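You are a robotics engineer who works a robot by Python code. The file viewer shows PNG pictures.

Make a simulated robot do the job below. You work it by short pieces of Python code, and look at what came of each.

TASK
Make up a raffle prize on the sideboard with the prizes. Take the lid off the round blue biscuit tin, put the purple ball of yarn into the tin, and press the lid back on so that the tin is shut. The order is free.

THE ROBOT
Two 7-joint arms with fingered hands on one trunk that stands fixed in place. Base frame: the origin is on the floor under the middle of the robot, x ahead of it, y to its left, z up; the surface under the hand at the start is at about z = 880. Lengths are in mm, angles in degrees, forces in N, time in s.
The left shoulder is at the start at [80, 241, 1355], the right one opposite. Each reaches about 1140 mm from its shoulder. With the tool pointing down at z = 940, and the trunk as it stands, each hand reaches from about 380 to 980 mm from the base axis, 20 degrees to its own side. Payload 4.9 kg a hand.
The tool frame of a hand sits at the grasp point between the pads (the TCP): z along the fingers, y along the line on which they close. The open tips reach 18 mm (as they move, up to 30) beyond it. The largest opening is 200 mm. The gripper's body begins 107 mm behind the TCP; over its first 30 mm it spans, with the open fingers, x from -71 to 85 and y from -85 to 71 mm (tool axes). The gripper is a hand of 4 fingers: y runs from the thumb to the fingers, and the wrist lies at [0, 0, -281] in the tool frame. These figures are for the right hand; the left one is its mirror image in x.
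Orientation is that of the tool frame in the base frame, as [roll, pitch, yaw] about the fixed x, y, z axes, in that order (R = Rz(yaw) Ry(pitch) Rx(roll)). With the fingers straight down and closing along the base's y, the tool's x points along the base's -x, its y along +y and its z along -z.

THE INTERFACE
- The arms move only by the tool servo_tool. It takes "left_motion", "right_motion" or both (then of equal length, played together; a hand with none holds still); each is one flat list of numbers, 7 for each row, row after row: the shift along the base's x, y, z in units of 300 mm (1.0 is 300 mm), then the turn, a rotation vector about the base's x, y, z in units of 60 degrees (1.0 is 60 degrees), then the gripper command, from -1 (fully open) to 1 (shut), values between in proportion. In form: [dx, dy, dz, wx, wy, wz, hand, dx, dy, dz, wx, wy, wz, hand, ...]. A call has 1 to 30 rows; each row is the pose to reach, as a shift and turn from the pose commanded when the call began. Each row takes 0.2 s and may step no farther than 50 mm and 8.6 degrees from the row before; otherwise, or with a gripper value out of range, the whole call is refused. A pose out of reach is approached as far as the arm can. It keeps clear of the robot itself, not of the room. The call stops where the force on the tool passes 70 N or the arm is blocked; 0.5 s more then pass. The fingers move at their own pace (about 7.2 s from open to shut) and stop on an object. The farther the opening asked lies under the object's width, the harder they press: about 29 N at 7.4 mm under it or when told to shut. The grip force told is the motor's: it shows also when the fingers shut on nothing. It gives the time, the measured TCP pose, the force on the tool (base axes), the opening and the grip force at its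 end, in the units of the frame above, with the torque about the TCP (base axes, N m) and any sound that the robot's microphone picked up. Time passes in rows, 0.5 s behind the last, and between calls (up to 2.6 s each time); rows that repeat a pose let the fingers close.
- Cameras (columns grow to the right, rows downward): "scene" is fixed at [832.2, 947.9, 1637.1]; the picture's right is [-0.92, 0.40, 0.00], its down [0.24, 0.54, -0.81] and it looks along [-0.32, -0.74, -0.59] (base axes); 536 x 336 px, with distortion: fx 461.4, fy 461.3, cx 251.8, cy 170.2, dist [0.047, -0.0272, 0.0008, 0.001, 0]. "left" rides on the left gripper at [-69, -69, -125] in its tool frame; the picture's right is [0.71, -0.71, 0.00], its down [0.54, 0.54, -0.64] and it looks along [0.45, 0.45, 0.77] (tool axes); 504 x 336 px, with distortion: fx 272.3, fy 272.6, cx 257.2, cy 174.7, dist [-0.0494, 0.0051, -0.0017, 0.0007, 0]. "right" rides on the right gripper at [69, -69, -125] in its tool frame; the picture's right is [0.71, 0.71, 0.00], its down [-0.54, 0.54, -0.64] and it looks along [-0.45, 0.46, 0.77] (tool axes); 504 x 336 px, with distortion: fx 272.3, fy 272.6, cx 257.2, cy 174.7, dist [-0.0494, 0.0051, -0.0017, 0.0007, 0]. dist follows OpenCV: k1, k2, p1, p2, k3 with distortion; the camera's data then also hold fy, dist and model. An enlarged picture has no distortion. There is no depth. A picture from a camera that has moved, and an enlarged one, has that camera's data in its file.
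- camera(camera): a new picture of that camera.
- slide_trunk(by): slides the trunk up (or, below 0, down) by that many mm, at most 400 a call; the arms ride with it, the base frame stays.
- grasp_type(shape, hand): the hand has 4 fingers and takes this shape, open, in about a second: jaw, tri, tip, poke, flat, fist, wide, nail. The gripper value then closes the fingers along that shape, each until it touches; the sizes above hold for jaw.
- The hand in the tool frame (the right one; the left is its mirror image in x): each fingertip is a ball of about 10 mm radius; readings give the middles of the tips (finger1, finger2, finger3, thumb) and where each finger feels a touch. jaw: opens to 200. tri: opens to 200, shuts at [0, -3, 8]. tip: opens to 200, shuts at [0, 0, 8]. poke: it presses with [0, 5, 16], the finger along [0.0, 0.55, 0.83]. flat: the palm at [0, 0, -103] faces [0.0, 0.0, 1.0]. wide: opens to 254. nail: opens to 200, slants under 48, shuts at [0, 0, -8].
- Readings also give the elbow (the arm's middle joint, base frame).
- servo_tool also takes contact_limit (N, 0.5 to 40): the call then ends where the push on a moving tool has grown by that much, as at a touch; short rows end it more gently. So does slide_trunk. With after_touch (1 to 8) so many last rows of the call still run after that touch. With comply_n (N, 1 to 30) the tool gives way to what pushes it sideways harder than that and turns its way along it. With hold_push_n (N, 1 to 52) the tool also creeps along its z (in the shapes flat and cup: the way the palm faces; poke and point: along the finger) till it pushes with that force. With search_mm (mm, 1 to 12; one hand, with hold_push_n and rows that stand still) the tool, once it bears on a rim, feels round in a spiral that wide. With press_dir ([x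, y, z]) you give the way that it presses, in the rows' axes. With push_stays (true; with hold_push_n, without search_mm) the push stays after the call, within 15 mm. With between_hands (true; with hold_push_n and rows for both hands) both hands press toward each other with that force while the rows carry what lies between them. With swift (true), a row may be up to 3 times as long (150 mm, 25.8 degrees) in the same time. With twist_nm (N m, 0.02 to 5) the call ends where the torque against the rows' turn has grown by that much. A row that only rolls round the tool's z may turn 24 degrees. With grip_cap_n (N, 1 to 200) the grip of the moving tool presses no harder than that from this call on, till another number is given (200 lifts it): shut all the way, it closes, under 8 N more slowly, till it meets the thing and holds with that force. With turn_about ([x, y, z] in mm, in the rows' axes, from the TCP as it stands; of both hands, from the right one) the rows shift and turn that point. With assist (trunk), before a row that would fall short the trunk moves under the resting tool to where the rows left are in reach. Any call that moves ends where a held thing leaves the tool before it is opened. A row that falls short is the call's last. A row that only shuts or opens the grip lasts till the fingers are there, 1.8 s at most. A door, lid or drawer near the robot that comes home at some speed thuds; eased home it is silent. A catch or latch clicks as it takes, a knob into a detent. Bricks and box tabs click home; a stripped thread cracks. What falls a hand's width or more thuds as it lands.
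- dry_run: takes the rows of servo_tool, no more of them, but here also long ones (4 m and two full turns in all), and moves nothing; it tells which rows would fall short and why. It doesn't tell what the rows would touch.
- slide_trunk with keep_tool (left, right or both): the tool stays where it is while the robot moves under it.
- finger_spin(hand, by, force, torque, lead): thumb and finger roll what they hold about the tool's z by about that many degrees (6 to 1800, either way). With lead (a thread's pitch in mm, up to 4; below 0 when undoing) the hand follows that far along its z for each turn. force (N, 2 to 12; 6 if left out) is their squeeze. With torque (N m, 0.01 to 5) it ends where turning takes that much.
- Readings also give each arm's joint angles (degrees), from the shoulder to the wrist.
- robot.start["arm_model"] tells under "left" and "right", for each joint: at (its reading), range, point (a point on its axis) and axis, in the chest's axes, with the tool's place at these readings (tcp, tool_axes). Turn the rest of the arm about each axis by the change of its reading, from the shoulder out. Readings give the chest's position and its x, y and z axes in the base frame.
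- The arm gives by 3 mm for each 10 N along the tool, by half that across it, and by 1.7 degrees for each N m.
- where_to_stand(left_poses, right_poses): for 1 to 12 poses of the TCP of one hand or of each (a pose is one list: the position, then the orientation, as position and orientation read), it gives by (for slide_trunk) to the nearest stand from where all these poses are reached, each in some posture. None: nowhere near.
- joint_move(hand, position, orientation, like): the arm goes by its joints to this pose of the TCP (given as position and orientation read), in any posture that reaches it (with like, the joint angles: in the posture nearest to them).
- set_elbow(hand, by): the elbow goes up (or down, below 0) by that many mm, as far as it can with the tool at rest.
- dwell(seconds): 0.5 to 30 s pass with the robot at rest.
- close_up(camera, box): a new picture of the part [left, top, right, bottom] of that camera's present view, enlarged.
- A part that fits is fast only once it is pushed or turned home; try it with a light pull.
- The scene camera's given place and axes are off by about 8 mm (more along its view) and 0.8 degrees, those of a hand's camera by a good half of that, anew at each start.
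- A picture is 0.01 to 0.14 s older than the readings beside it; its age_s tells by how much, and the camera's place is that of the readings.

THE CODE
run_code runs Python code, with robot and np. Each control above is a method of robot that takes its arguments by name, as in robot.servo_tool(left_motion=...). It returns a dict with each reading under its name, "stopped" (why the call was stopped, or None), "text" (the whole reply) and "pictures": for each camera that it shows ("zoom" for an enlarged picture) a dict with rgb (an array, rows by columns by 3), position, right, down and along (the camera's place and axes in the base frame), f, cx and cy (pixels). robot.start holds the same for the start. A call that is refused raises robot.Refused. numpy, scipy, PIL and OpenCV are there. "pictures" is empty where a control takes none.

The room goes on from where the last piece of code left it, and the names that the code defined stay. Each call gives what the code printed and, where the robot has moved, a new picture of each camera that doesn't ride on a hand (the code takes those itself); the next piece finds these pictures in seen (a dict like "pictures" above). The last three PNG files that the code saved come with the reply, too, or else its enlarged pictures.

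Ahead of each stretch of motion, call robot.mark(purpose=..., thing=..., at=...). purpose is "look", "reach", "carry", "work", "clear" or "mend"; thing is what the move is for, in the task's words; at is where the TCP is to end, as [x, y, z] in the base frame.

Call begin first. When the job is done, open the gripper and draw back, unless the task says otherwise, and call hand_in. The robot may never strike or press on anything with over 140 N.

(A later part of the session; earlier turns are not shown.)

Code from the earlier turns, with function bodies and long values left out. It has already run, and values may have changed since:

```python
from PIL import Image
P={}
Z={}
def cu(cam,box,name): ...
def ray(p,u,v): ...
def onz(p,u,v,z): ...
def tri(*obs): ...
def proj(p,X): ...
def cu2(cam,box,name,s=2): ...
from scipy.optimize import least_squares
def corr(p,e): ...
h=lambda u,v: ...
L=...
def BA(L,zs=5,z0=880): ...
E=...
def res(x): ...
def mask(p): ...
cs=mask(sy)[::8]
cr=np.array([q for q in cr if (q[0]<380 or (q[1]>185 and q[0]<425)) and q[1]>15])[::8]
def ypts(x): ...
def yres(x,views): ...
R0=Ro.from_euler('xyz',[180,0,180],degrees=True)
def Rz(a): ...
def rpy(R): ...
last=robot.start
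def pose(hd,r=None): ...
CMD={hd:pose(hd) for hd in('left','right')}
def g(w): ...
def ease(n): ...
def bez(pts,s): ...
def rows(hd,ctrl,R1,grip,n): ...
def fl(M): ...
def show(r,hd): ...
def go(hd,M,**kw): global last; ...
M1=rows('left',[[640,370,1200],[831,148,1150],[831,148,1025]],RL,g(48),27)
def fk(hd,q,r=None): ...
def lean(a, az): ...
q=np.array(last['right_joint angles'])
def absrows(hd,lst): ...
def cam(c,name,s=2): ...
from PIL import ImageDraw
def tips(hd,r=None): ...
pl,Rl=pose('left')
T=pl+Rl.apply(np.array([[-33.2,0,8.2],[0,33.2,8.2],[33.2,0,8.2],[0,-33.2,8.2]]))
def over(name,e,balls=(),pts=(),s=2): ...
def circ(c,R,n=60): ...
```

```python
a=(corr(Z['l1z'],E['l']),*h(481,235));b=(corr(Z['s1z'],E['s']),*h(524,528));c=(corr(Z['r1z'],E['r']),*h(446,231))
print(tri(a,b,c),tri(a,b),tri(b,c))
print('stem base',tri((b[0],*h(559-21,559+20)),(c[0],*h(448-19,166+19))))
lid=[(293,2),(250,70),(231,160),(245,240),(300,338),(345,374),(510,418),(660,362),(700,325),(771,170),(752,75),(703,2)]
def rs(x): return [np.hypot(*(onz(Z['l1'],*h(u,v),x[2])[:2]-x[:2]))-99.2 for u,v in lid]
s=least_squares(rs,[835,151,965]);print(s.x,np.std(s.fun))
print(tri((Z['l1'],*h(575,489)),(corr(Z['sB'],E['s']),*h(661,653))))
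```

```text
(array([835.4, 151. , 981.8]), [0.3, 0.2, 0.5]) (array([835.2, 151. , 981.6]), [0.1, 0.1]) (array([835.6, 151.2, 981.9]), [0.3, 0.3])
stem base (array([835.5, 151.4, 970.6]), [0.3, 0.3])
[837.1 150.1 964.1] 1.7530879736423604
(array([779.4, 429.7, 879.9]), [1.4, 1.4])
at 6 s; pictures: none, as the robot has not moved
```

```python
robot.mark(purpose='reach',thing='lid of the round blue biscuit tin',at=[834.5,150.4,988.5])
M=rows('left',[[834.5,150.4,1015],[834.5,150.4,1005],[834.5,150.4,988]],None,g(48),10)
r=go('left',M,contact_limit=3)
cu2('left',[180,90,330,210],'l2z');cu2('scene',[65,175,120,228],'s2z');cu2('right',[335,170,385,222],'r2z');
```

```text
t 9.0 stopped None
   left_position: [833.5, 150.9, 989.0]
   left_orientation: [179.8, -0.2, 134.9]
   left_ft_force: [0.3, 0.8, 1.8]
   left_wrist_torque: [-0.06, 0.02, -0.01]
   left_width: 49.4
   left_grasp_force: 0.1
   left_shape: jaw
   left_fingertips: [[-33.3, 0.0, 8.3], [0.8, 32.7, 8.4], [32.8, 0.1, 8.4], [0.4, -33.4, 7.6]]
   left_touch: [[-30.6, -2.0, 18.7], [-3.8, 31.6, 19.1], -, [-1.3, -36.6, 18.5]]
   left_joint angles: [-40.0, 83.3, 91.1, 68.8, -84.1, -86.2, 15.8]
   left_elbow: [449.4, -12.8, 1302.9]
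   left joints allow a turn about the tool's z of: [190.0, -150.0]
   trunk travel left (down, up): [-373.0, 467.0]
   chest position: [7.9, -1.7, 1355.3]
at 9 s; pictures: scene, l2z.png, s2z.png, r2z.png
```

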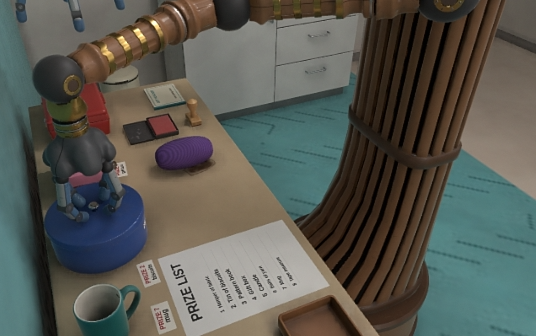

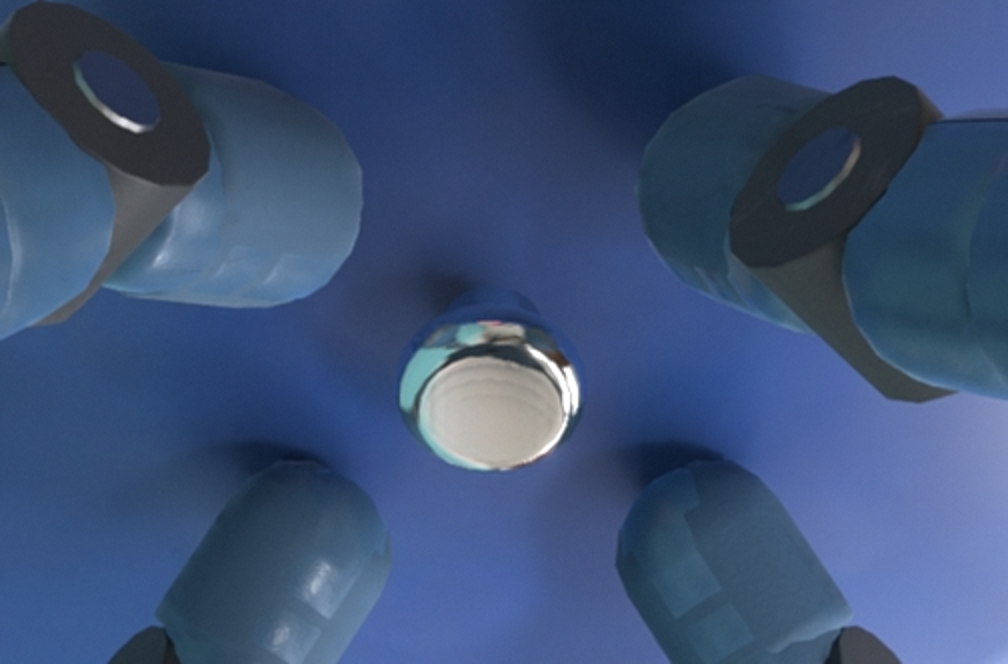

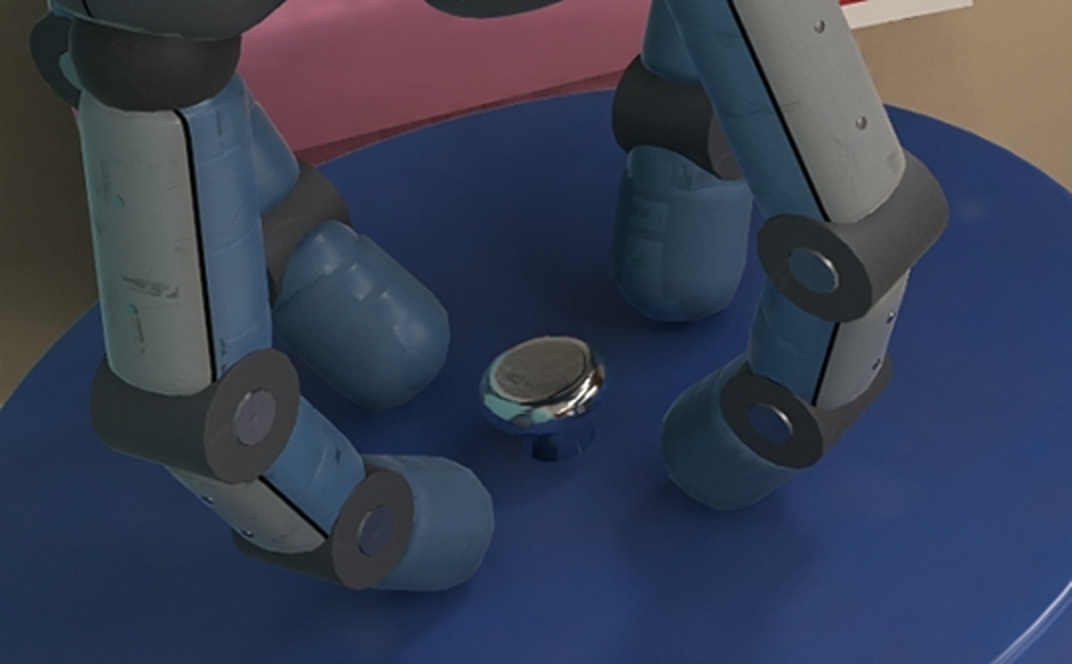

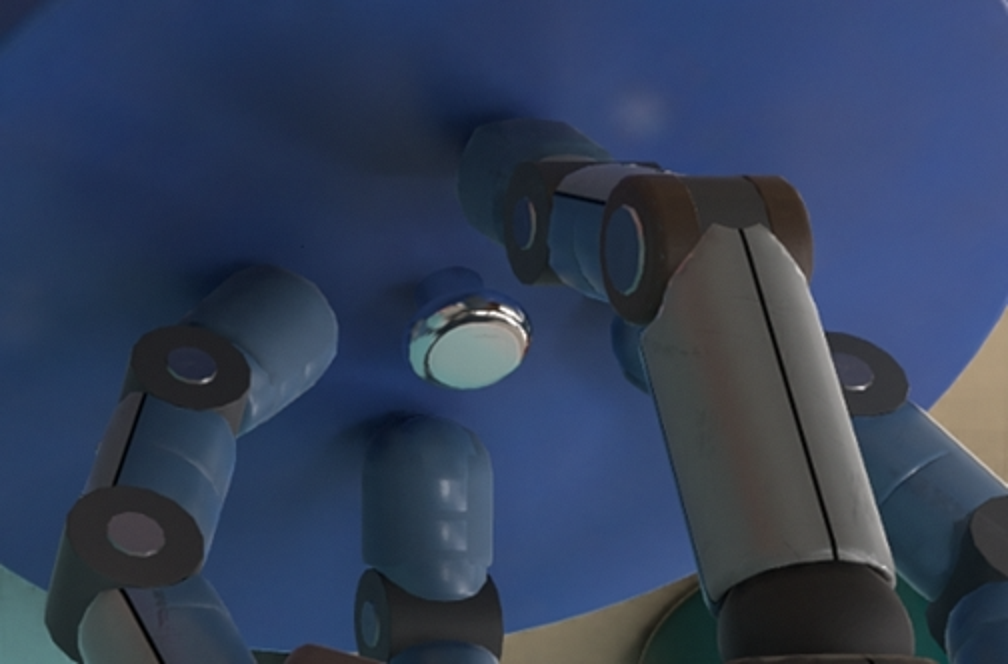

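```python
robot.mark(purpose='reach',thing='lid of the round blue biscuit tin',at=[835.5,150.6,988.5])
M=rows('left',[CMD['left'][0]+[1.1,0.2,0.4]],None,1,2);M=np.r_[M,np.repeat(M[-1:],4,0)]
r=go('left',M)
SB=[30,150,170,285];RB=[295,120,415,240]
cu2('left',[180,90,330,210],'l3z');cu2('scene',SB,'s3');cu2('right',RB,'r3');
```

```text
t 11.9 stopped None
   left_position: [835.4, 150.9, 988.7]
   left_orientation: [179.8, -0.2, 134.9]
   left_ft_force: [0.9, -1.8, -0.1]
   left_mean force: [1.21, -1.6, 0.1]
   left_wrist_torque: [0.0, -0.04, 0.03]
   left_width: 16.4
   left_grasp_force: 28.9
   left_shape: jaw
   left_fingertips: [[-16.7, 0.0, 7.1], [-1.2, 15.9, 8.5], [15.7, 0.8, 7.4], [-0.4, -17.1, 7.7]]
   left_touch: [[-10.8, 0.2, 8.3], [-1.5, 9.6, 9.0], [10.0, 0.4, 7.6], [-0.2, -10.7, 7.7]]
   left_joint angles: [-39.9, 83.3, 91.0, 68.7, -84.1, -86.3, 15.9]
   left_elbow: [446.4, -13.9, 1302.8]
   left joints allow a turn about the tool's z of: [190.0, -150.0]
   trunk travel left (down, up): [-373.0, 467.0]
   chest position: [8.3, -2.1, 1355.3]
at 12 s; pictures: scene, l3z.png, s3.png, r3.png
```

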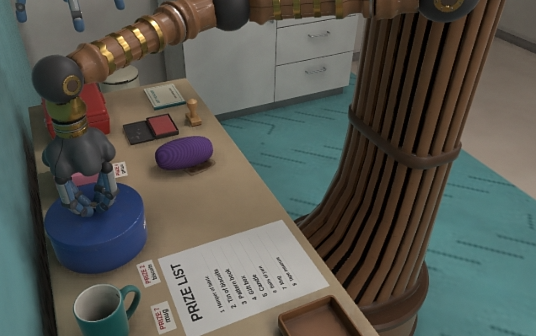

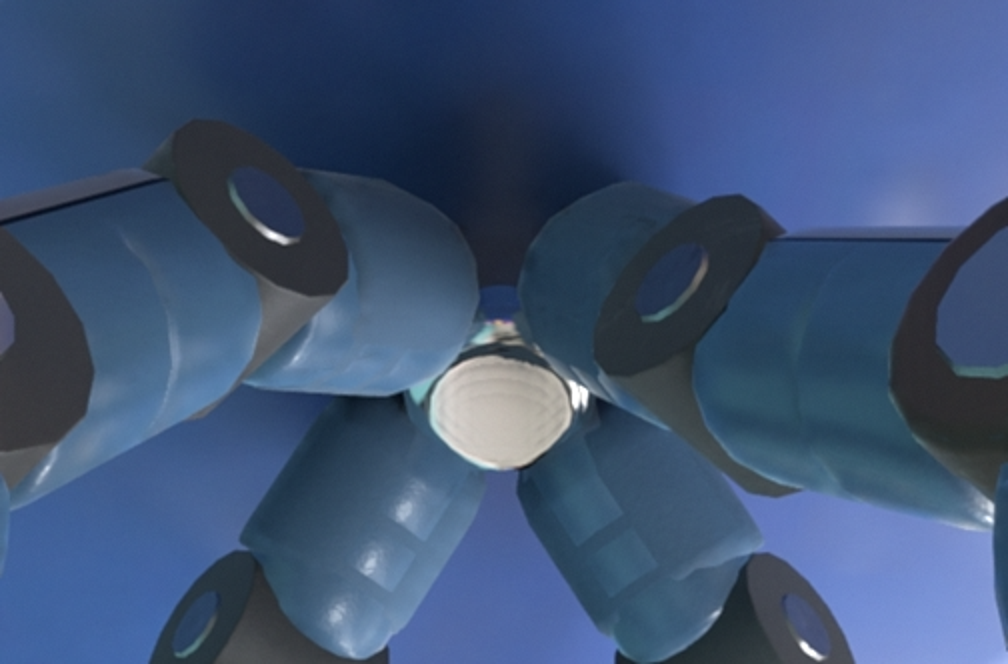

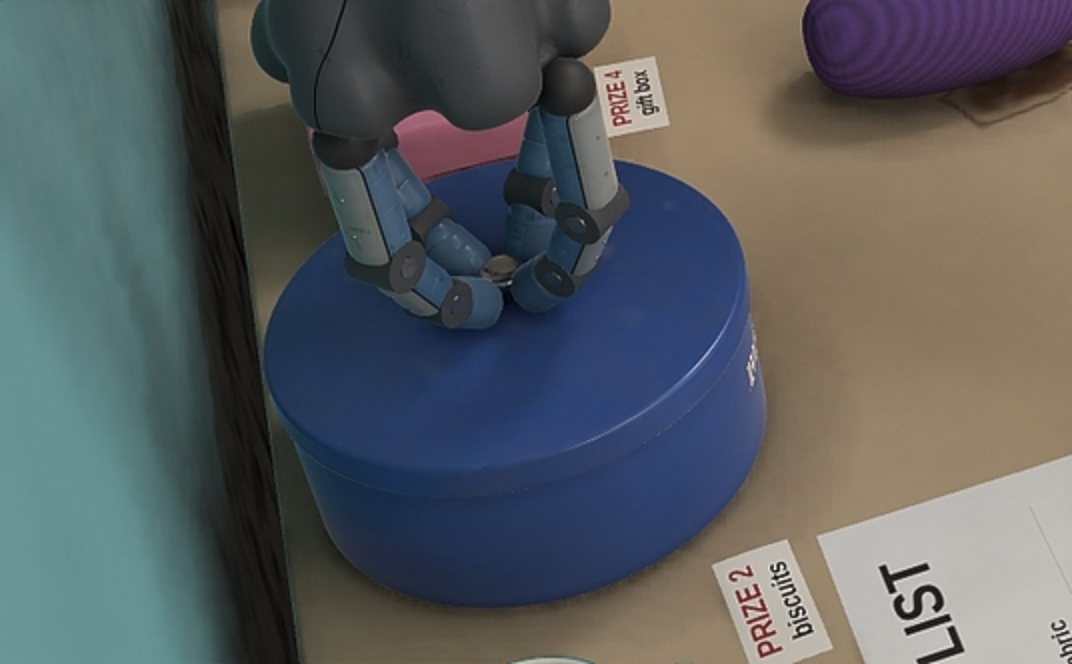

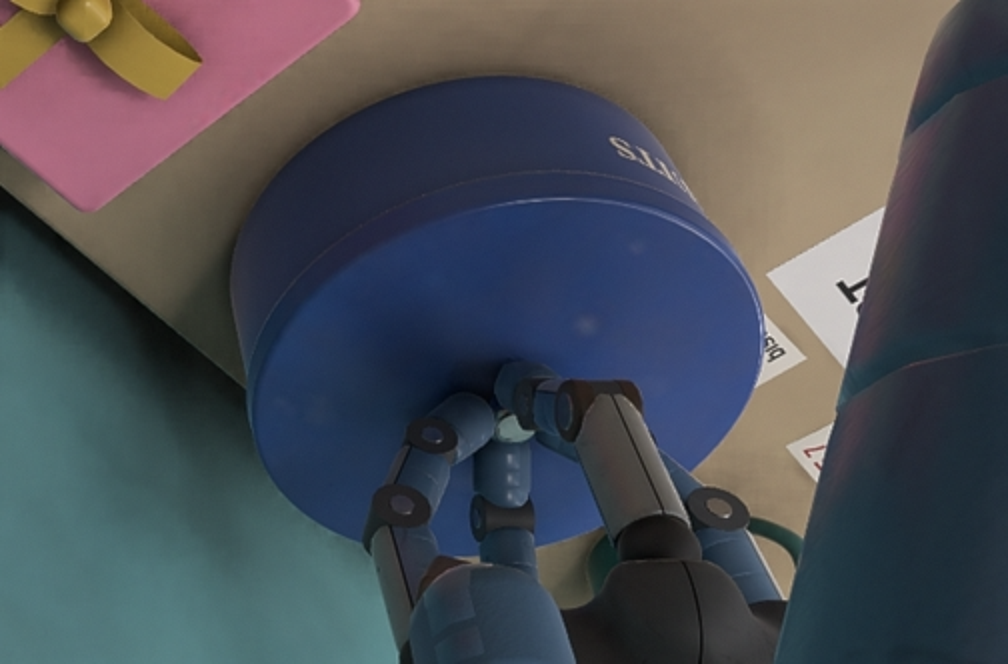

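```python
HOME=(CMD['left'][0].copy(),CMD['left'][1]);HOME_meas=pose('left')
Z['l3']=robot.camera(camera='left')['pictures']['left']
robot.mark(purpose='work',thing='lid of the round blue biscuit tin',at=[835.5,150.6,1000.5])
M=rows('left',[HOME[0]+[0,0,12]],None,1,6)
r=go('left',M,contact_limit=25)
cu2('left',[180,90,330,210],'l4z');cu2('scene',SB,'s4');cu2('right',RB,'r4');
```

```text
t 13.3 stopped None
   left_position: [835.9, 149.8, 1000.4]
   left_orientation: [179.8, -0.2, 134.9]
   left_ft_force: [-0.3, 0.5, -1.2]
   left_wrist_torque: [0.02, 0.02, -0.01]
   left_width: 16.4
   left_grasp_force: 28.7
   left_shape: jaw
   left_fingertips: [[-16.7, 0.0, 7.1], [-0.8, 16.5, 8.0], [15.7, 0.8, 7.4], [-0.4, -17.1, 7.7]]
   left_touch: [[-11.2, 0.5, 7.9], [-0.7, 10.8, 7.7], [10.5, 0.0, 7.7], [0.0, -10.6, 7.4]]
   left_joint angles: [-39.9, 84.8, 91.6, 68.8, -85.8, -86.3, 15.8]
   left_elbow: [447.0, -14.2, 1313.0]
   left joints allow a turn about the tool's z of: [190.0, -150.0]
   trunk travel left (down, up): [-373.0, 467.0]
   chest position: [8.4, -0.9, 1353.7]
   heard: pop
at 13 s; pictures: scene, l4z.png, s4.png, r4.png
```

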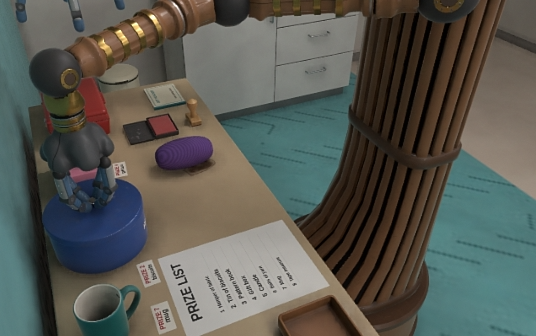

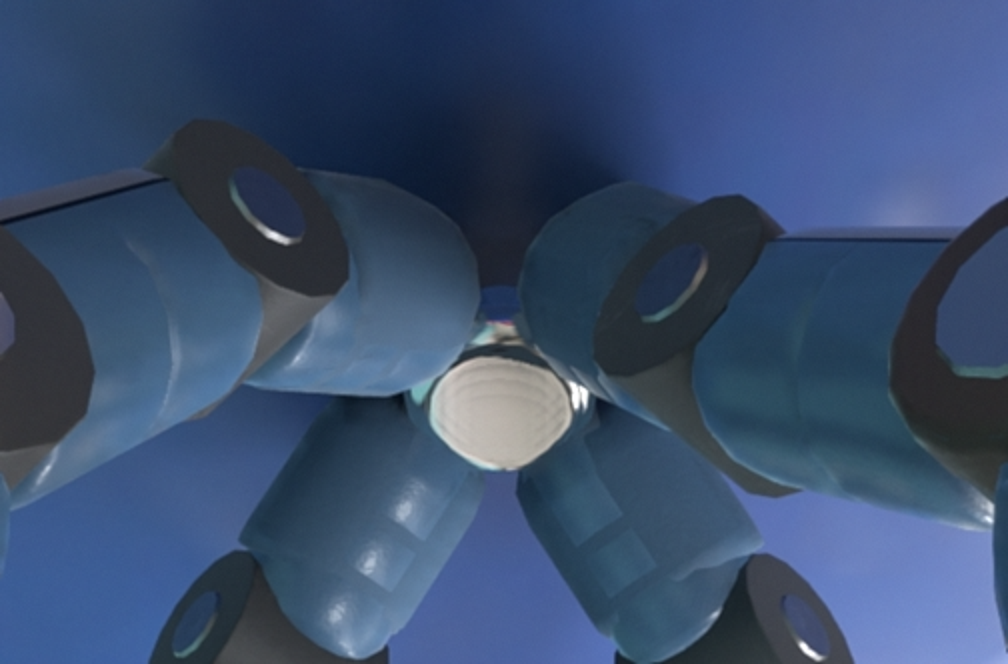

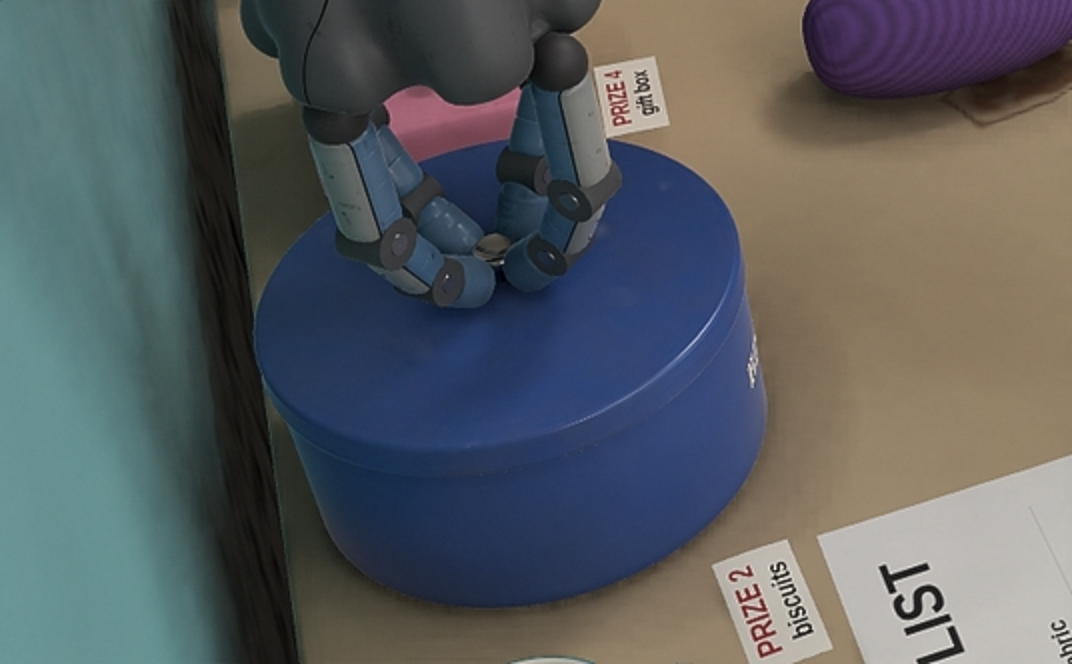

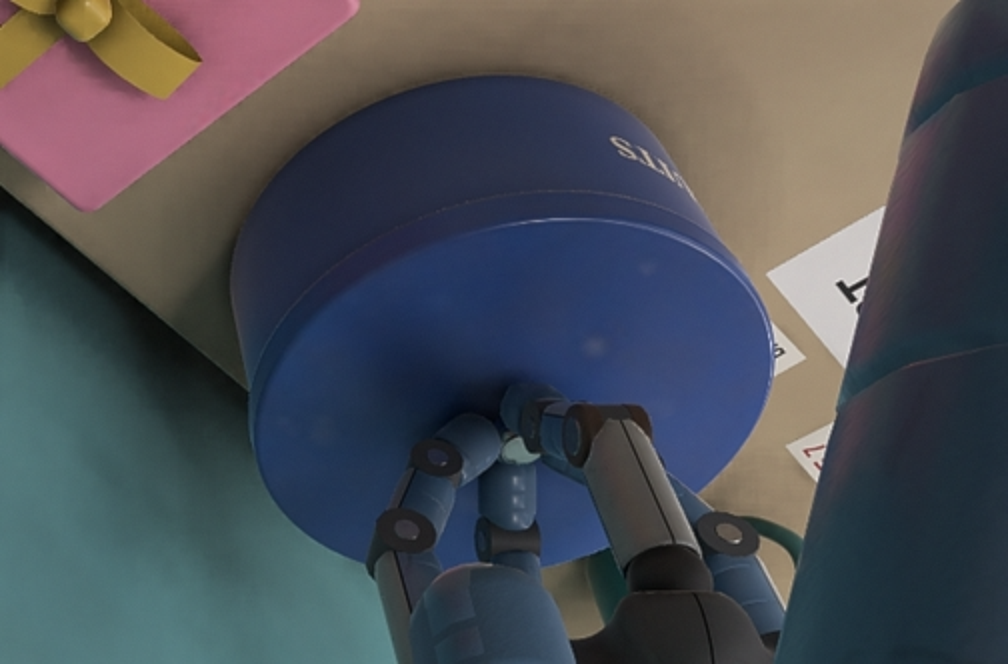

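```python
for nm,uv in dict(brown=(541,659),cushion=(615,600),candle=(475,615),tray=(755,600)).items(): print(nm,onz(Z['l1'],*h(*uv),881),onz(Z['l1'],*h(*uv),950))
print('brown corner',onz(P['left'],114,59,890),onz(P['left'],10,20,890))
M=rows('left',[HOME[0]+[0,0,110],[790,200,1090],[650,590,1085]],None,1,22)
print(CMD['left'][0]+M[:,:3]*300)
print(robot.dry_run(left_motion=fl(M))['text'])
cam('left','l4');
```

```text
brown [798.3 800.7 881. ] [806.5 607.6 950. ]
cushion [723.  632.4 881. ] [750.5 482.5 950. ]
candle [876.7 668.5 881. ] [864.8 509.3 950. ]
tray [567.5 638.  881. ] [635.  486.7 950. ]
brown corner [540.1 812.4 890. ] [680.5 868.3 890. ]
[[ 835.6  150.6 1003.1]
 [ 835.4  150.8 1011.1]
 [ 834.5  152.  1024.1]
 [ 831.5  156.2 1041.3]
 [ 824.4  167.6 1059.1]
 [ 813.3  187.8 1072. ]
 [ 800.2  213.8 1079.5]
 [ 786.3  243.4 1083.8]
 [ 772.   275.5 1086.1]
 [ 757.6  309.2 1087.2]
 [ 743.3  343.8 1087.6]
 [ 729.4  378.6 1087.6]
 [ 715.9  412.8 1087.4]
 [ 703.3  445.6 1087. ]
 [ 691.6  476.5 1086.6]
 [ 681.1  504.6 1086.2]
 [ 671.9  529.6 1085.8]
 [ 664.2  550.7 1085.5]
 [ 658.1  567.6 1085.3]
 [ 653.6  580.  1085.1]
 [ 650.9  587.5 1085. ]
 [ 650.   590.  1085. ]]
every row is in reach
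left fingertips at the last pose, as now bent (base frame): [[661.0, 578.0, 1079.0], [662.0, 601.0, 1078.0], [638.0, 601.0, 1079.0], [637.0, 578.0, 1078.0]]
at 13 s; pictures: scene, l4.png
```

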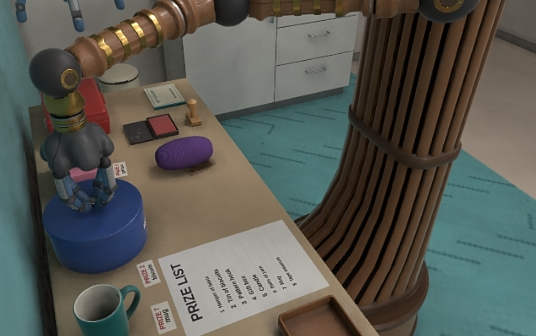

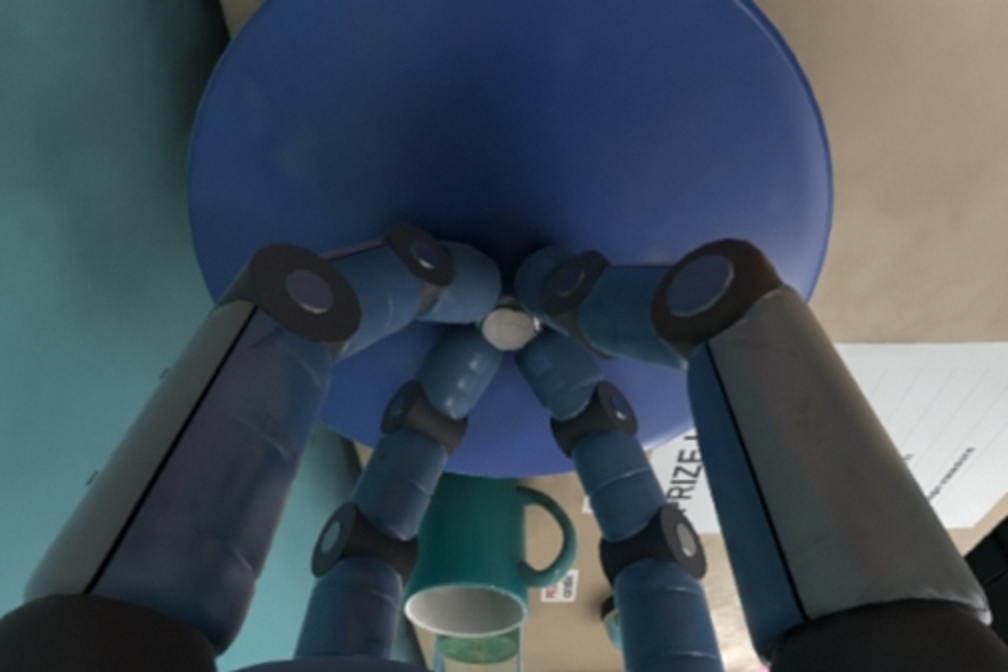

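```python
robot.mark(purpose='carry',thing='lid of the round blue biscuit tin',at=[650,590,1085])
r=go('left',M)
cam('left','l5');cu2('scene',SB,'s5');cu2('right',RB,'r5');
```

```text
t 18.6 stopped None
   left_position: [647.3, 592.3, 1085.4]
   left_orientation: [179.9, -0.2, 134.9]
   left_ft_force: [0.9, 0.1, -0.9]
   left_wrist_torque: [0.0, 0.02, -0.03]
   left_width: 16.3
   left_grasp_force: 29.2
   left_shape: jaw
   left_fingertips: [[-16.7, 0.0, 7.1], [-0.7, 17.0, 7.7], [16.7, -0.6, 7.4], [-0.4, -17.1, 7.7]]
   left_touch: [[-10.7, 0.3, 8.0], [0.8, 9.7, 8.2], [10.1, 0.0, 7.8], [-0.4, -11.0, 7.9]]
   left_joint angles: [-11.7, 89.5, 87.5, 91.6, -89.3, -92.2, -34.9]
   left_elbow: [525.7, 191.7, 1352.4]
   left joints allow a turn about the tool's z of: [130.0, -200.0]
   trunk travel left (down, up): [-373.0, 467.0]
   chest position: [7.2, 1.1, 1355.1]
at 19 s; pictures: scene, l5.png, s5.png, r5.png
```

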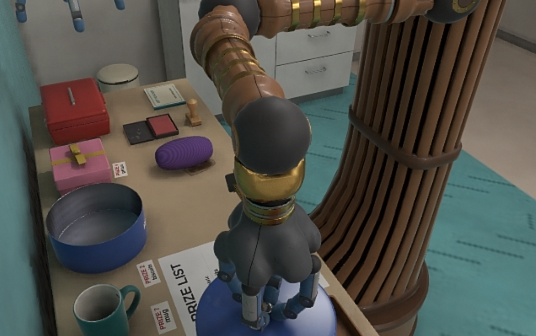

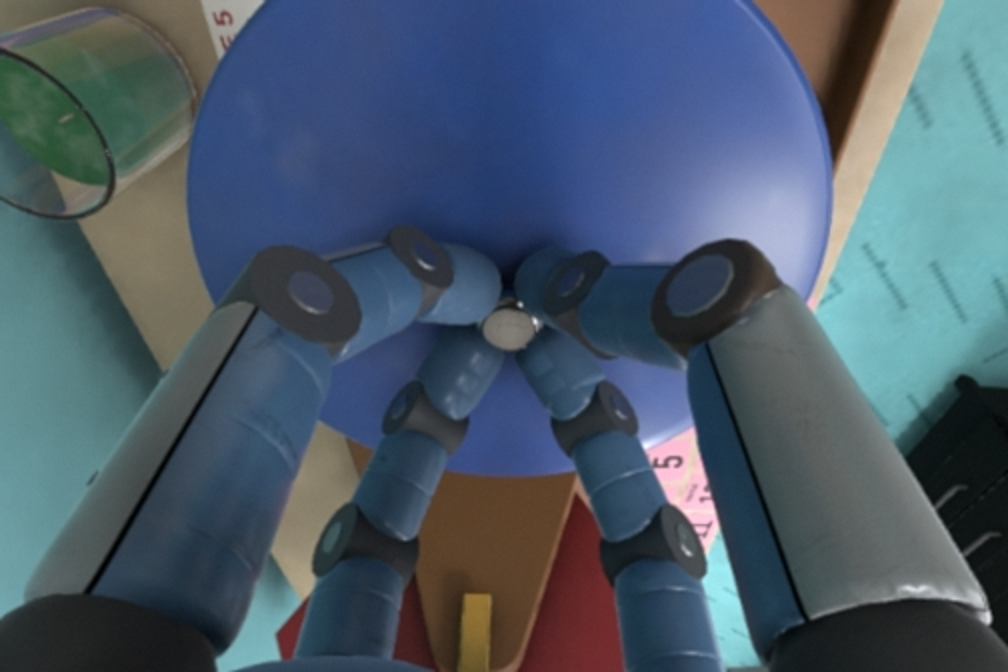

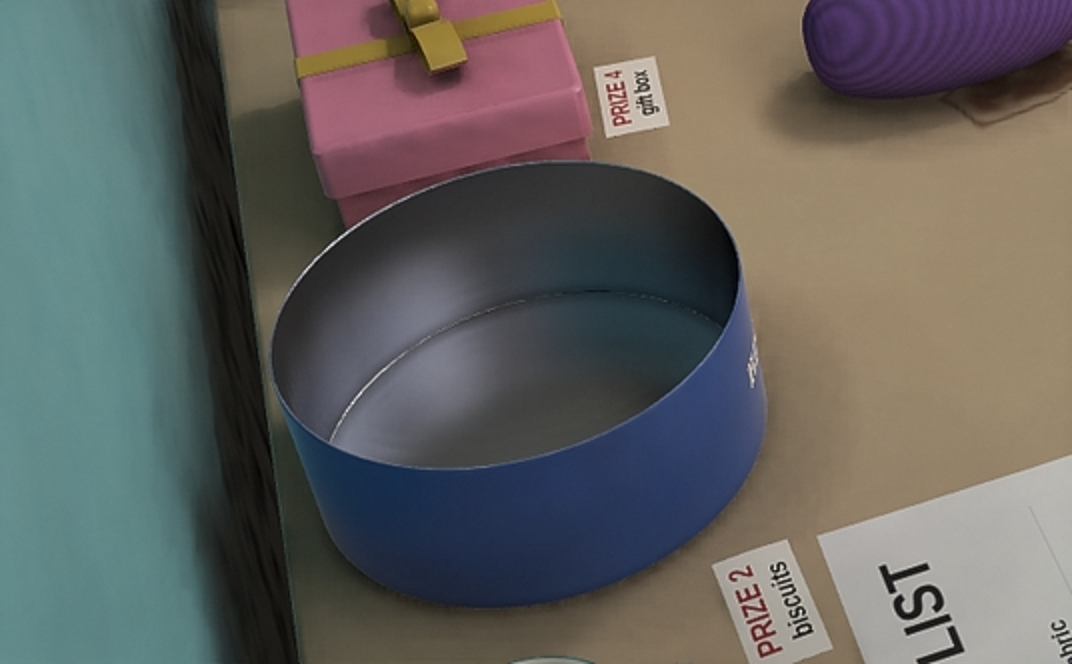

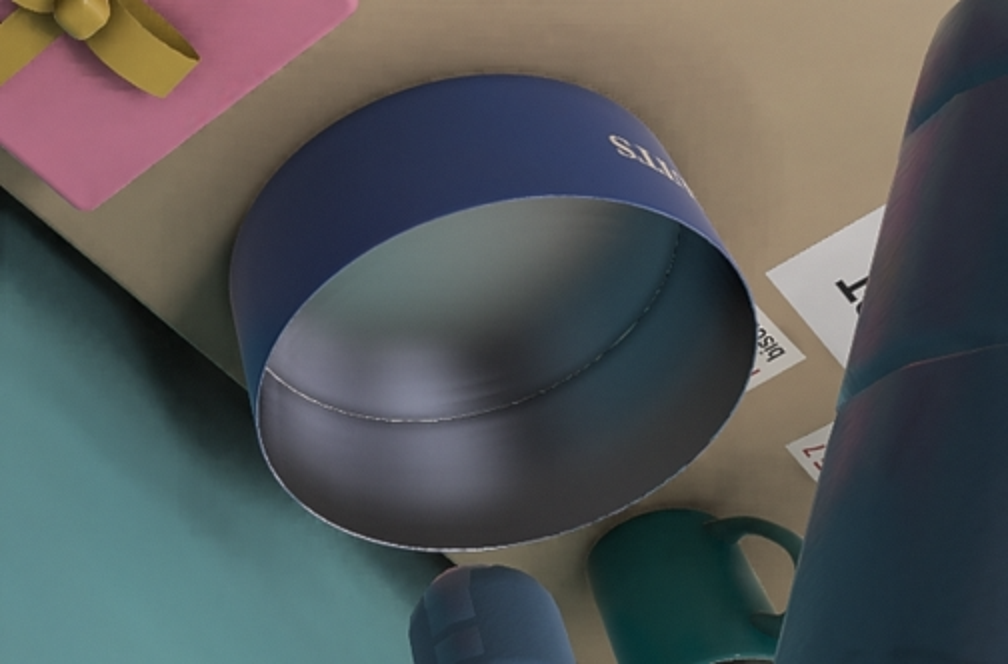

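```python
p=corr(Z['s1z'],E['s']);p1=corr(Z['s1'],E['s']);c0=np.array([831.8,148.6,1025.1])
def onplane(p,u,v,n,off):
    o,d=ray(p,*h(u,v));return o+d*((c0+off*n-o)@n)/(d@n)
k=p1['f']/p['f']
for e,n,pts in((np.array([1,1,0])/2**.5,np.array([-1,1,0])/2**.5,[(p,212-21,338+20,12.5),(p,337-21,461+20,11.5),(p1,343-21*k,97+20*k,0)]),(np.array([-1,1,0])/2**.5,np.array([1,1,0])/2**.5,[(p,783-21,194+20,12.5),(p,741-21,355+20,11.5),(p1,556-21*k,45+20*k,0)])):
    for pp,u,v,off in pts:
        Xq=onplane(pp,u,v,n,off)-c0;print(round(Xq@e,1),round(-Xq[2],1))
print('mm/px',np.linalg.norm(c0+[0,50,35]-p['position'])/p['f']/2)
s5=corr(Z['s5'],E['s']);r5=corr(Z['r5'],E['r'])
rim_s=[(272,360),(300,280),(345,232),(450,180),(560,160),(660,175),(720,220),(741,280),(720,338),(640,415),(550,454),(450,469),(340,446),(290,412)]
rim_r=[(257,420),(275,345),(340,269),(440,214),(560,195),(680,222),(740,275),(756,330),(730,415),(650,492),(560,535),(450,551),(340,528),(280,482)]
def res(x): return [np.hypot(*(onz(s5,*h(u,v),x[2])[:2]-x[:2]))-x[3] for u,v in rim_s]+[np.hypot(*(onz(r5,*h(u,v),x[2])[:2]-x[:2]))-x[3] for u,v in rim_r]
s=least_squares(res,[831,148,965,97]);print(s.x,np.std(s.fun))
```

```text
71.7 -50.3
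54.8 -12.1
58.7 -108.7
71.1 -50.7
54.9 -12.9
58.1 -110.6
mm/px 0.16207988888540872
[830.3 147.9 965.5  97.3] 0.5893222861888864
at 19 s; pictures: none, as the robot has not moved
```

```python
Re=lean(6,20)*Rz(-70)*R0
M=absrows('right',[([580,-49,1010],R0),([580,-49,925],R0),([600,-30,1050],R0),([835,151,1040],Re),([835,151,922],Re)])
t=robot.dry_run(right_motion=fl(M))['text'];print(t)
if t.startswith('every row'):
    robot.mark(purpose='reach',thing='purple ball of yarn',at=[580,-49,926])
    last=robot.grasp_type(shape='tip',hand='right');print(last['right_fingertips'],last['right_ft_force'])
    M=rows('right',[[580,-49,1150],[580,-49,1010]],Rz(-1.5)*R0,g(105),16)
    r=go('right',M)
    cam('right','r6');cu2('scene',[110,60,250,190],'s6');
```

```text
every row is in reach
right fingertips at the last pose, as now bent (base frame): [[797.0, 253.0, 915.0], [936.0, 188.0, 927.0], [871.0, 48.0, 916.0], [731.0, 113.0, 904.0]]
[[142.4, 0.0, -9.6], [0.8, 108.9, 8.7], [-142.4, 0.3, -9.8], [0.1, -110.3, 8.0]] [0.0, 0.8, 0.0]
t 23.8 stopped None
   right_position: [579.8, -50.9, 1012.5]
   right_orientation: [179.8, 0.3, 178.7]
   right_ft_force: [-0.4, 0.8, 0.0]
   right_wrist_torque: [0.01, -0.01, 0.02]
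   right_width: 106.3
   right_grasp_force: 0.0
   right_shape: tip
   right_fingertips: [[145.7, -0.1, -13.2], [-0.7, 62.1, 8.4], [-146.5, -0.7, -13.5], [-0.2, -62.8, 8.0]]
   right_joint angles: [33.8, 86.1, -95.0, 115.6, 83.8, -86.9, -6.6]
   right_elbow: [475.8, -453.4, 1322.8]
   right joints allow a turn about the tool's z of: [180.0, -160.0]
   trunk travel left (down, up): [-373.0, 467.0]
   chest position: [7.8, -0.1, 1353.7]
at 24 s; pictures: scene, r6.png, s6.png
```

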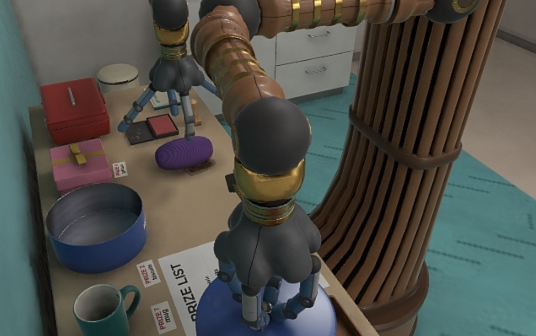

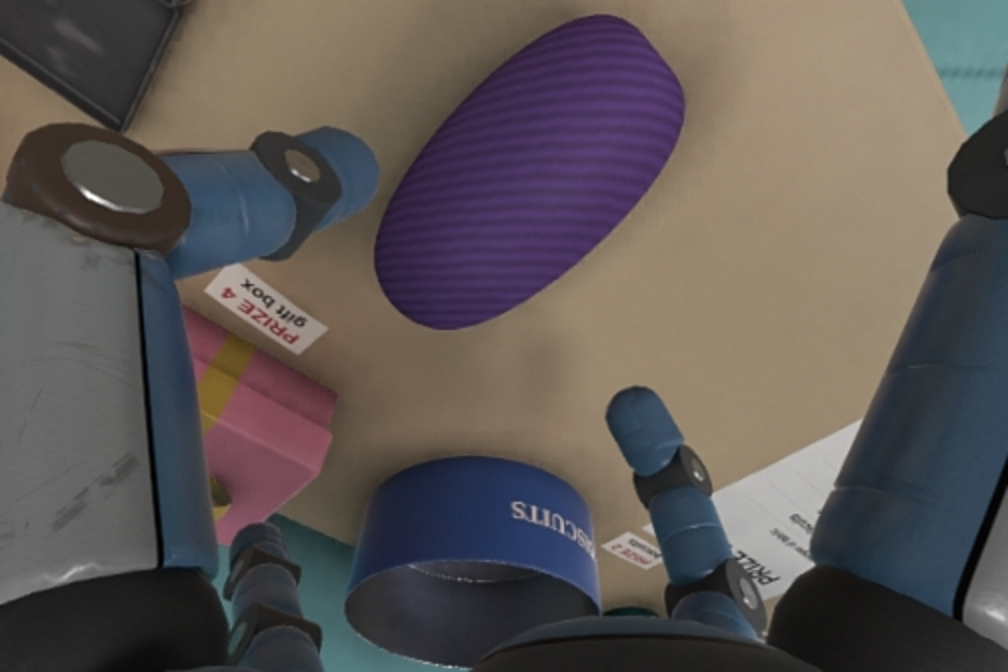

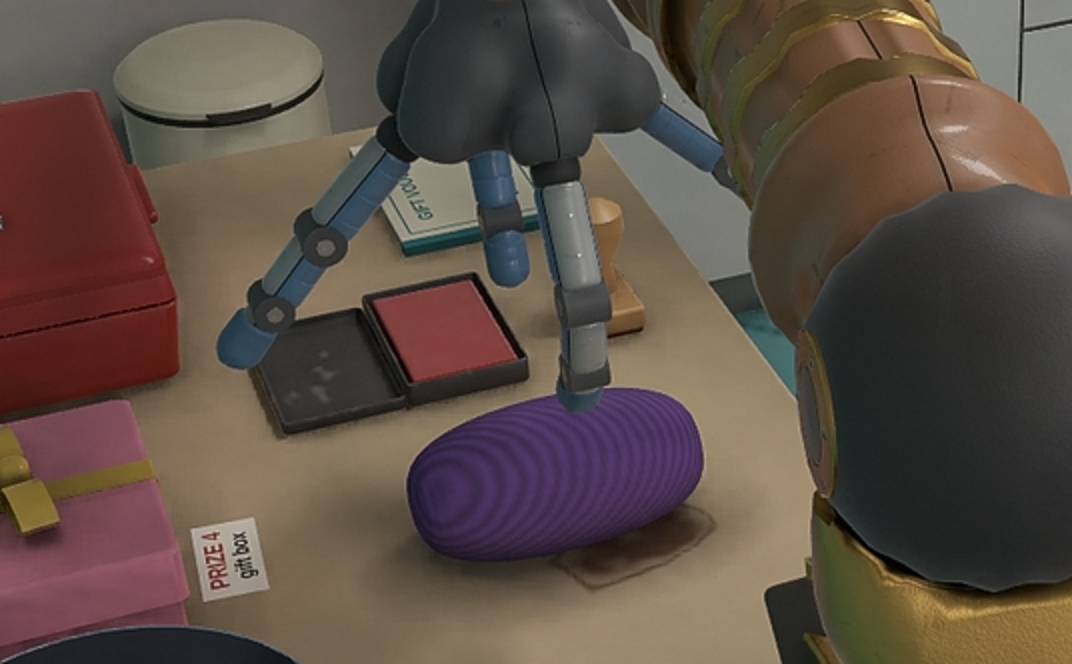

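```python
cu2('right',[90,120,180,185],'r6a');cu2('right',[130,40,360,240],'r6b');cu2('right',[285,235,365,295],'r6c')
pr,Rr_=pose('right');TR=pr+Rr_.apply(np.array([[0,62.5,8.2],[-146.2,0,-13.4],[0,-62.5,8.2]]))
over('r6b',E['r'],[(t,10) for t in TR])
print(proj(corr(Z['s6'],E['s']),TR)*2+.5)
```

```text
[[572.7 398.5]
 [235.8 355.8]
 [504.4 277.5]]
at 24 s; pictures: r6a.png, r6c.png, r6b.png
```

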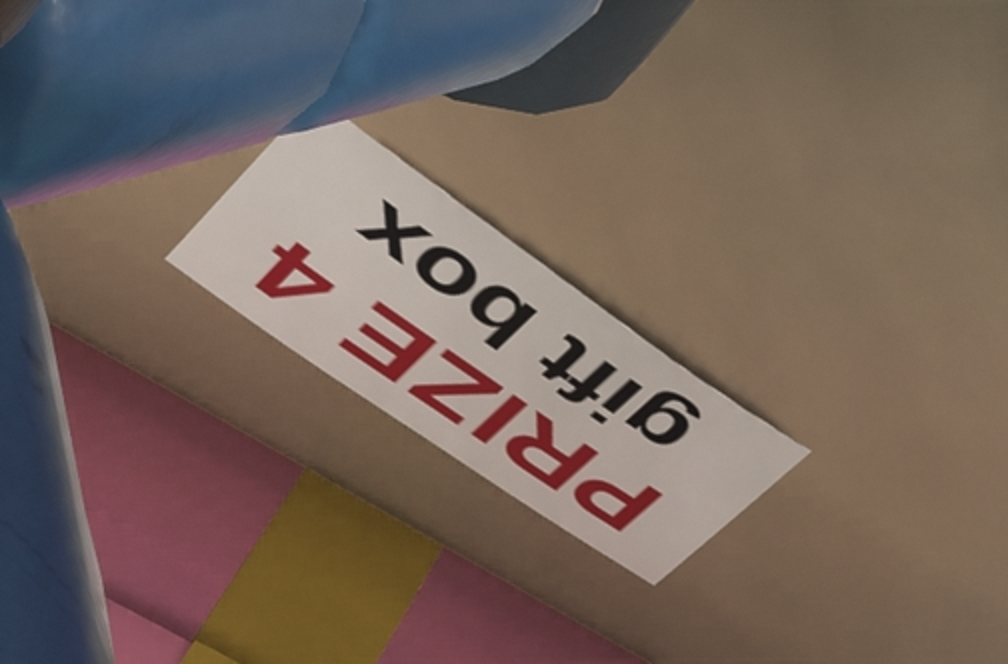

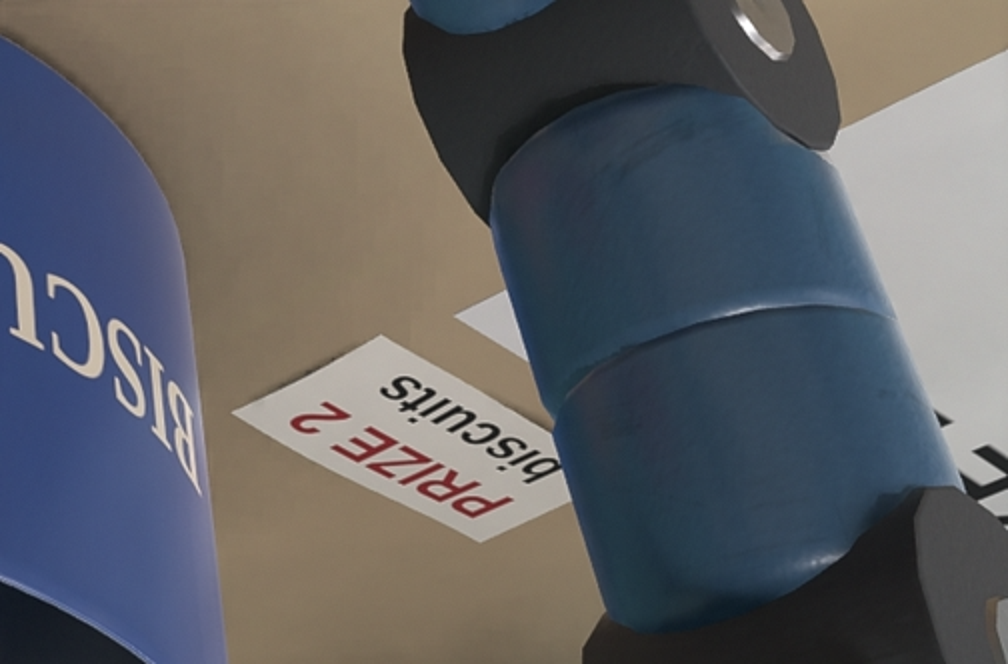

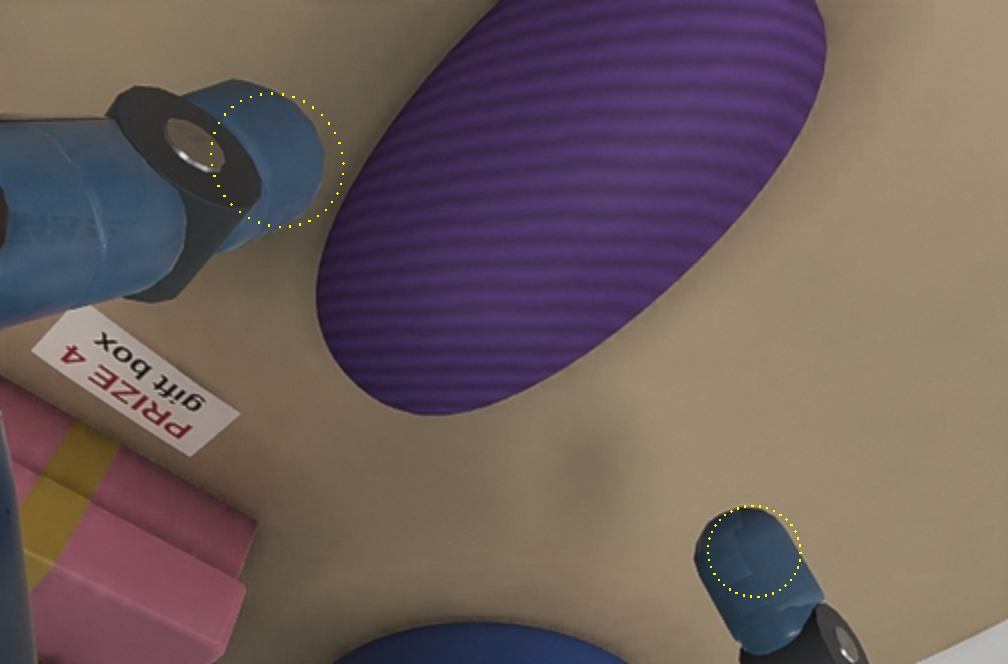

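```python
import copy
L2=[(t,list(o)) for t,o in L]
L2[0][1].append(('r6',Z['r6a'],*h(165,259)));L2[2][1].append(('r6',Z['r6a'],*h(811,451)));L2[3][1].append(('r6',Z['r6a'],*h(655,585)))
L2[6][1].append(('r6',Z['r6c'],*h(454,316)))
L2+=[(1,[('s',Z['sB'],*h(510,193)),('r6',Z['r6c'],*h(232,412))]),(1,[('s',Z['sB'],*h(611,158)),('r6',Z['r6c'],*h(381,335))]),(1,[('s',Z['sB'],*h(567,344)),('r6',Z['r6c'],*h(481,543))])]
KN=[]
for t in T:
    KN.append(('s',Z['s1z'],t,proj(corr(Z['s1z'],E['s']),t)[0]+[10.5,-10],0.001))
for t,uv in zip(TR,[(579,392),(241,348),(509,268)]): KN.append(('s',Z['s6'],t,np.array(h(*uv)),0.0012))
KN+=[('rh',Z['r6b'],TR[0],np.array(h(742,553)),0.003),('rh',Z['r6b'],TR[2],np.array(h(257,157)),0.005)]
def cams(x):
    return {'s':x[0:6],'rh':x[6:12],'r':x[6:12]+x[12:18],'r6':x[6:12]+x[18:24]}
def res(x):
    C=cams(x);z=x[24];Xs=x[25:].reshape(-1,3);n=[.5,.5,.5,.2,.2,.2]
    r=list(x[:6]/[5,5,9,.6,.6,.6])+list(x[6:12]/[3,3,5,.35,.35,.35])+list(x[12:18]/n)+list(x[18:24]/n)+[(z-880)/5]
    for (t,obs),Xi in zip(L2,Xs):
        if t:r.append((Xi[2]-z-0.5)/0.4)
        for c,p,u,v in obs: r+=list((proj(corr(p,C[c]),Xi)[0]-[u,v])/p['f']/(0.0005 if c=='s' else 0.001))
    for c,p,Xi,uv,sg in KN: r+=list((proj(corr(p,C[c]),Xi)[0]-uv)/p['f']/sg)
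    return np.array(r)
X0=[tri(*[o[1:] for o in obs])[0] for _,obs in L2]
s=least_squares(res,np.r_[np.zeros(24),880,np.ravel(X0)]);E2=cams(s.x);zt=s.x[24]
print(s.cost,s.x[:24].reshape(4,6),zt,'knob',s.x[25:].reshape(-1,3)[9])
sy=corr(Z['s_yarn'],E2['s']);ry=corr(Z['r_yarn'],E2['r']);r6=corr(Z['r6'],E2['r6']);c6=mask(r6)[::6]
def ypts(x):
    cx,cy,yaw,a,b,n,m=x[:7]
    u=np.sin(np.linspace(-np.pi/2,np.pi/2,61));ph=np.linspace(0,2*np.pi,60,endpoint=False)
    s=a*u;r=b*(1-np.abs(u)**n+1e-12)**(1/m)
    ax=np.array([np.cos(np.radians(yaw-100)),np.sin(np.radians(yaw-100)),0]);e=np.array([-ax[1],ax[0],0])
    return (np.array([cx,cy,x[7]])+s[:,None,None]*ax+r[:,None,None]*(np.cos(ph)[None,:,None]*e+x[8]*np.sin(ph)[None,:,None]*np.array([0,0,1]))).reshape(-1,3)
s=least_squares(yres,[580,-50,99,75,36,2.6,3,917,1],args=([(sy,cs),(ry,cr),(r6,c6)],),diff_step=3e-4,loss='soft_l1');print(np.round(s.x,2).tolist(),np.std(s.fun));YARN=s.x
s5=corr(Z['s5'],E2['s']);r5=corr(Z['r5'],E2['r'])
def res5(x): return [np.hypot(*(onz(s5,*h(u,v),x[2])[:2]-x[:2]))-x[3] for u,v in rim_s]+[np.hypot(*(onz(r5,*h(u,v),x[2])[:2]-x[:2]))-x[3] for u,v in rim_r]
s=least_squares(res5,[831,148,965,97]);print('rim',s.x,np.std(s.fun));RIM=s.x
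over('r6',E2['r6'],[],np.r_[circ(RIM[:3],RIM[3]),circ([*RIM[:2],zt],RIM[3]),ypts(YARN)[::7]])
```

```text
8.566245281893067 [[-1.8  6.9  4.6 -1.2  0.6  0.1]
 [ 3.2 -0.1 -2.3 -0.2 -0.3 -0.3]
 [-0.   0.2  0.2 -0.2 -0.2 -0.1]
 [-0.  -0.1 -0.2  0.1  0.   0. ]] 879.0765472331453 knob [835.  150.3 983.2]
code21:29: RuntimeWarning: divide by zero encountered in power
  s=a*u;r=b*(1-np.abs(u)**n+1e-12)**(1/m)
code21:29: RuntimeWarning: invalid value encountered in power
  s=a*u;r=b*(1-np.abs(u)**n+1e-12)**(1/m)
code21:31: RuntimeWarning: invalid value encountered in multiply
  return (np.array([cx,cy,x[7]])+s[:,None,None]*ax+r[:,None,None]*(np.cos(ph)[None,:,None]*e+x[8]*np.sin(ph)[None,:,None]*np.array([0,0,1]))).reshape(-1,3)
code3:20: RuntimeWarning: invalid value encountered in matmul
  z=X@p['along'];x=X@p['right']/z;y=X@p['down']/z
[580.37, -50.38, 100.05, 76.63, 40.21, 1.99, 3.36, 914.68, 1.01] 0.4078222156637328
rim [834.3 150.4 964.5  97.3] 0.565938095685153
at 24 s; pictures: r6.png
```

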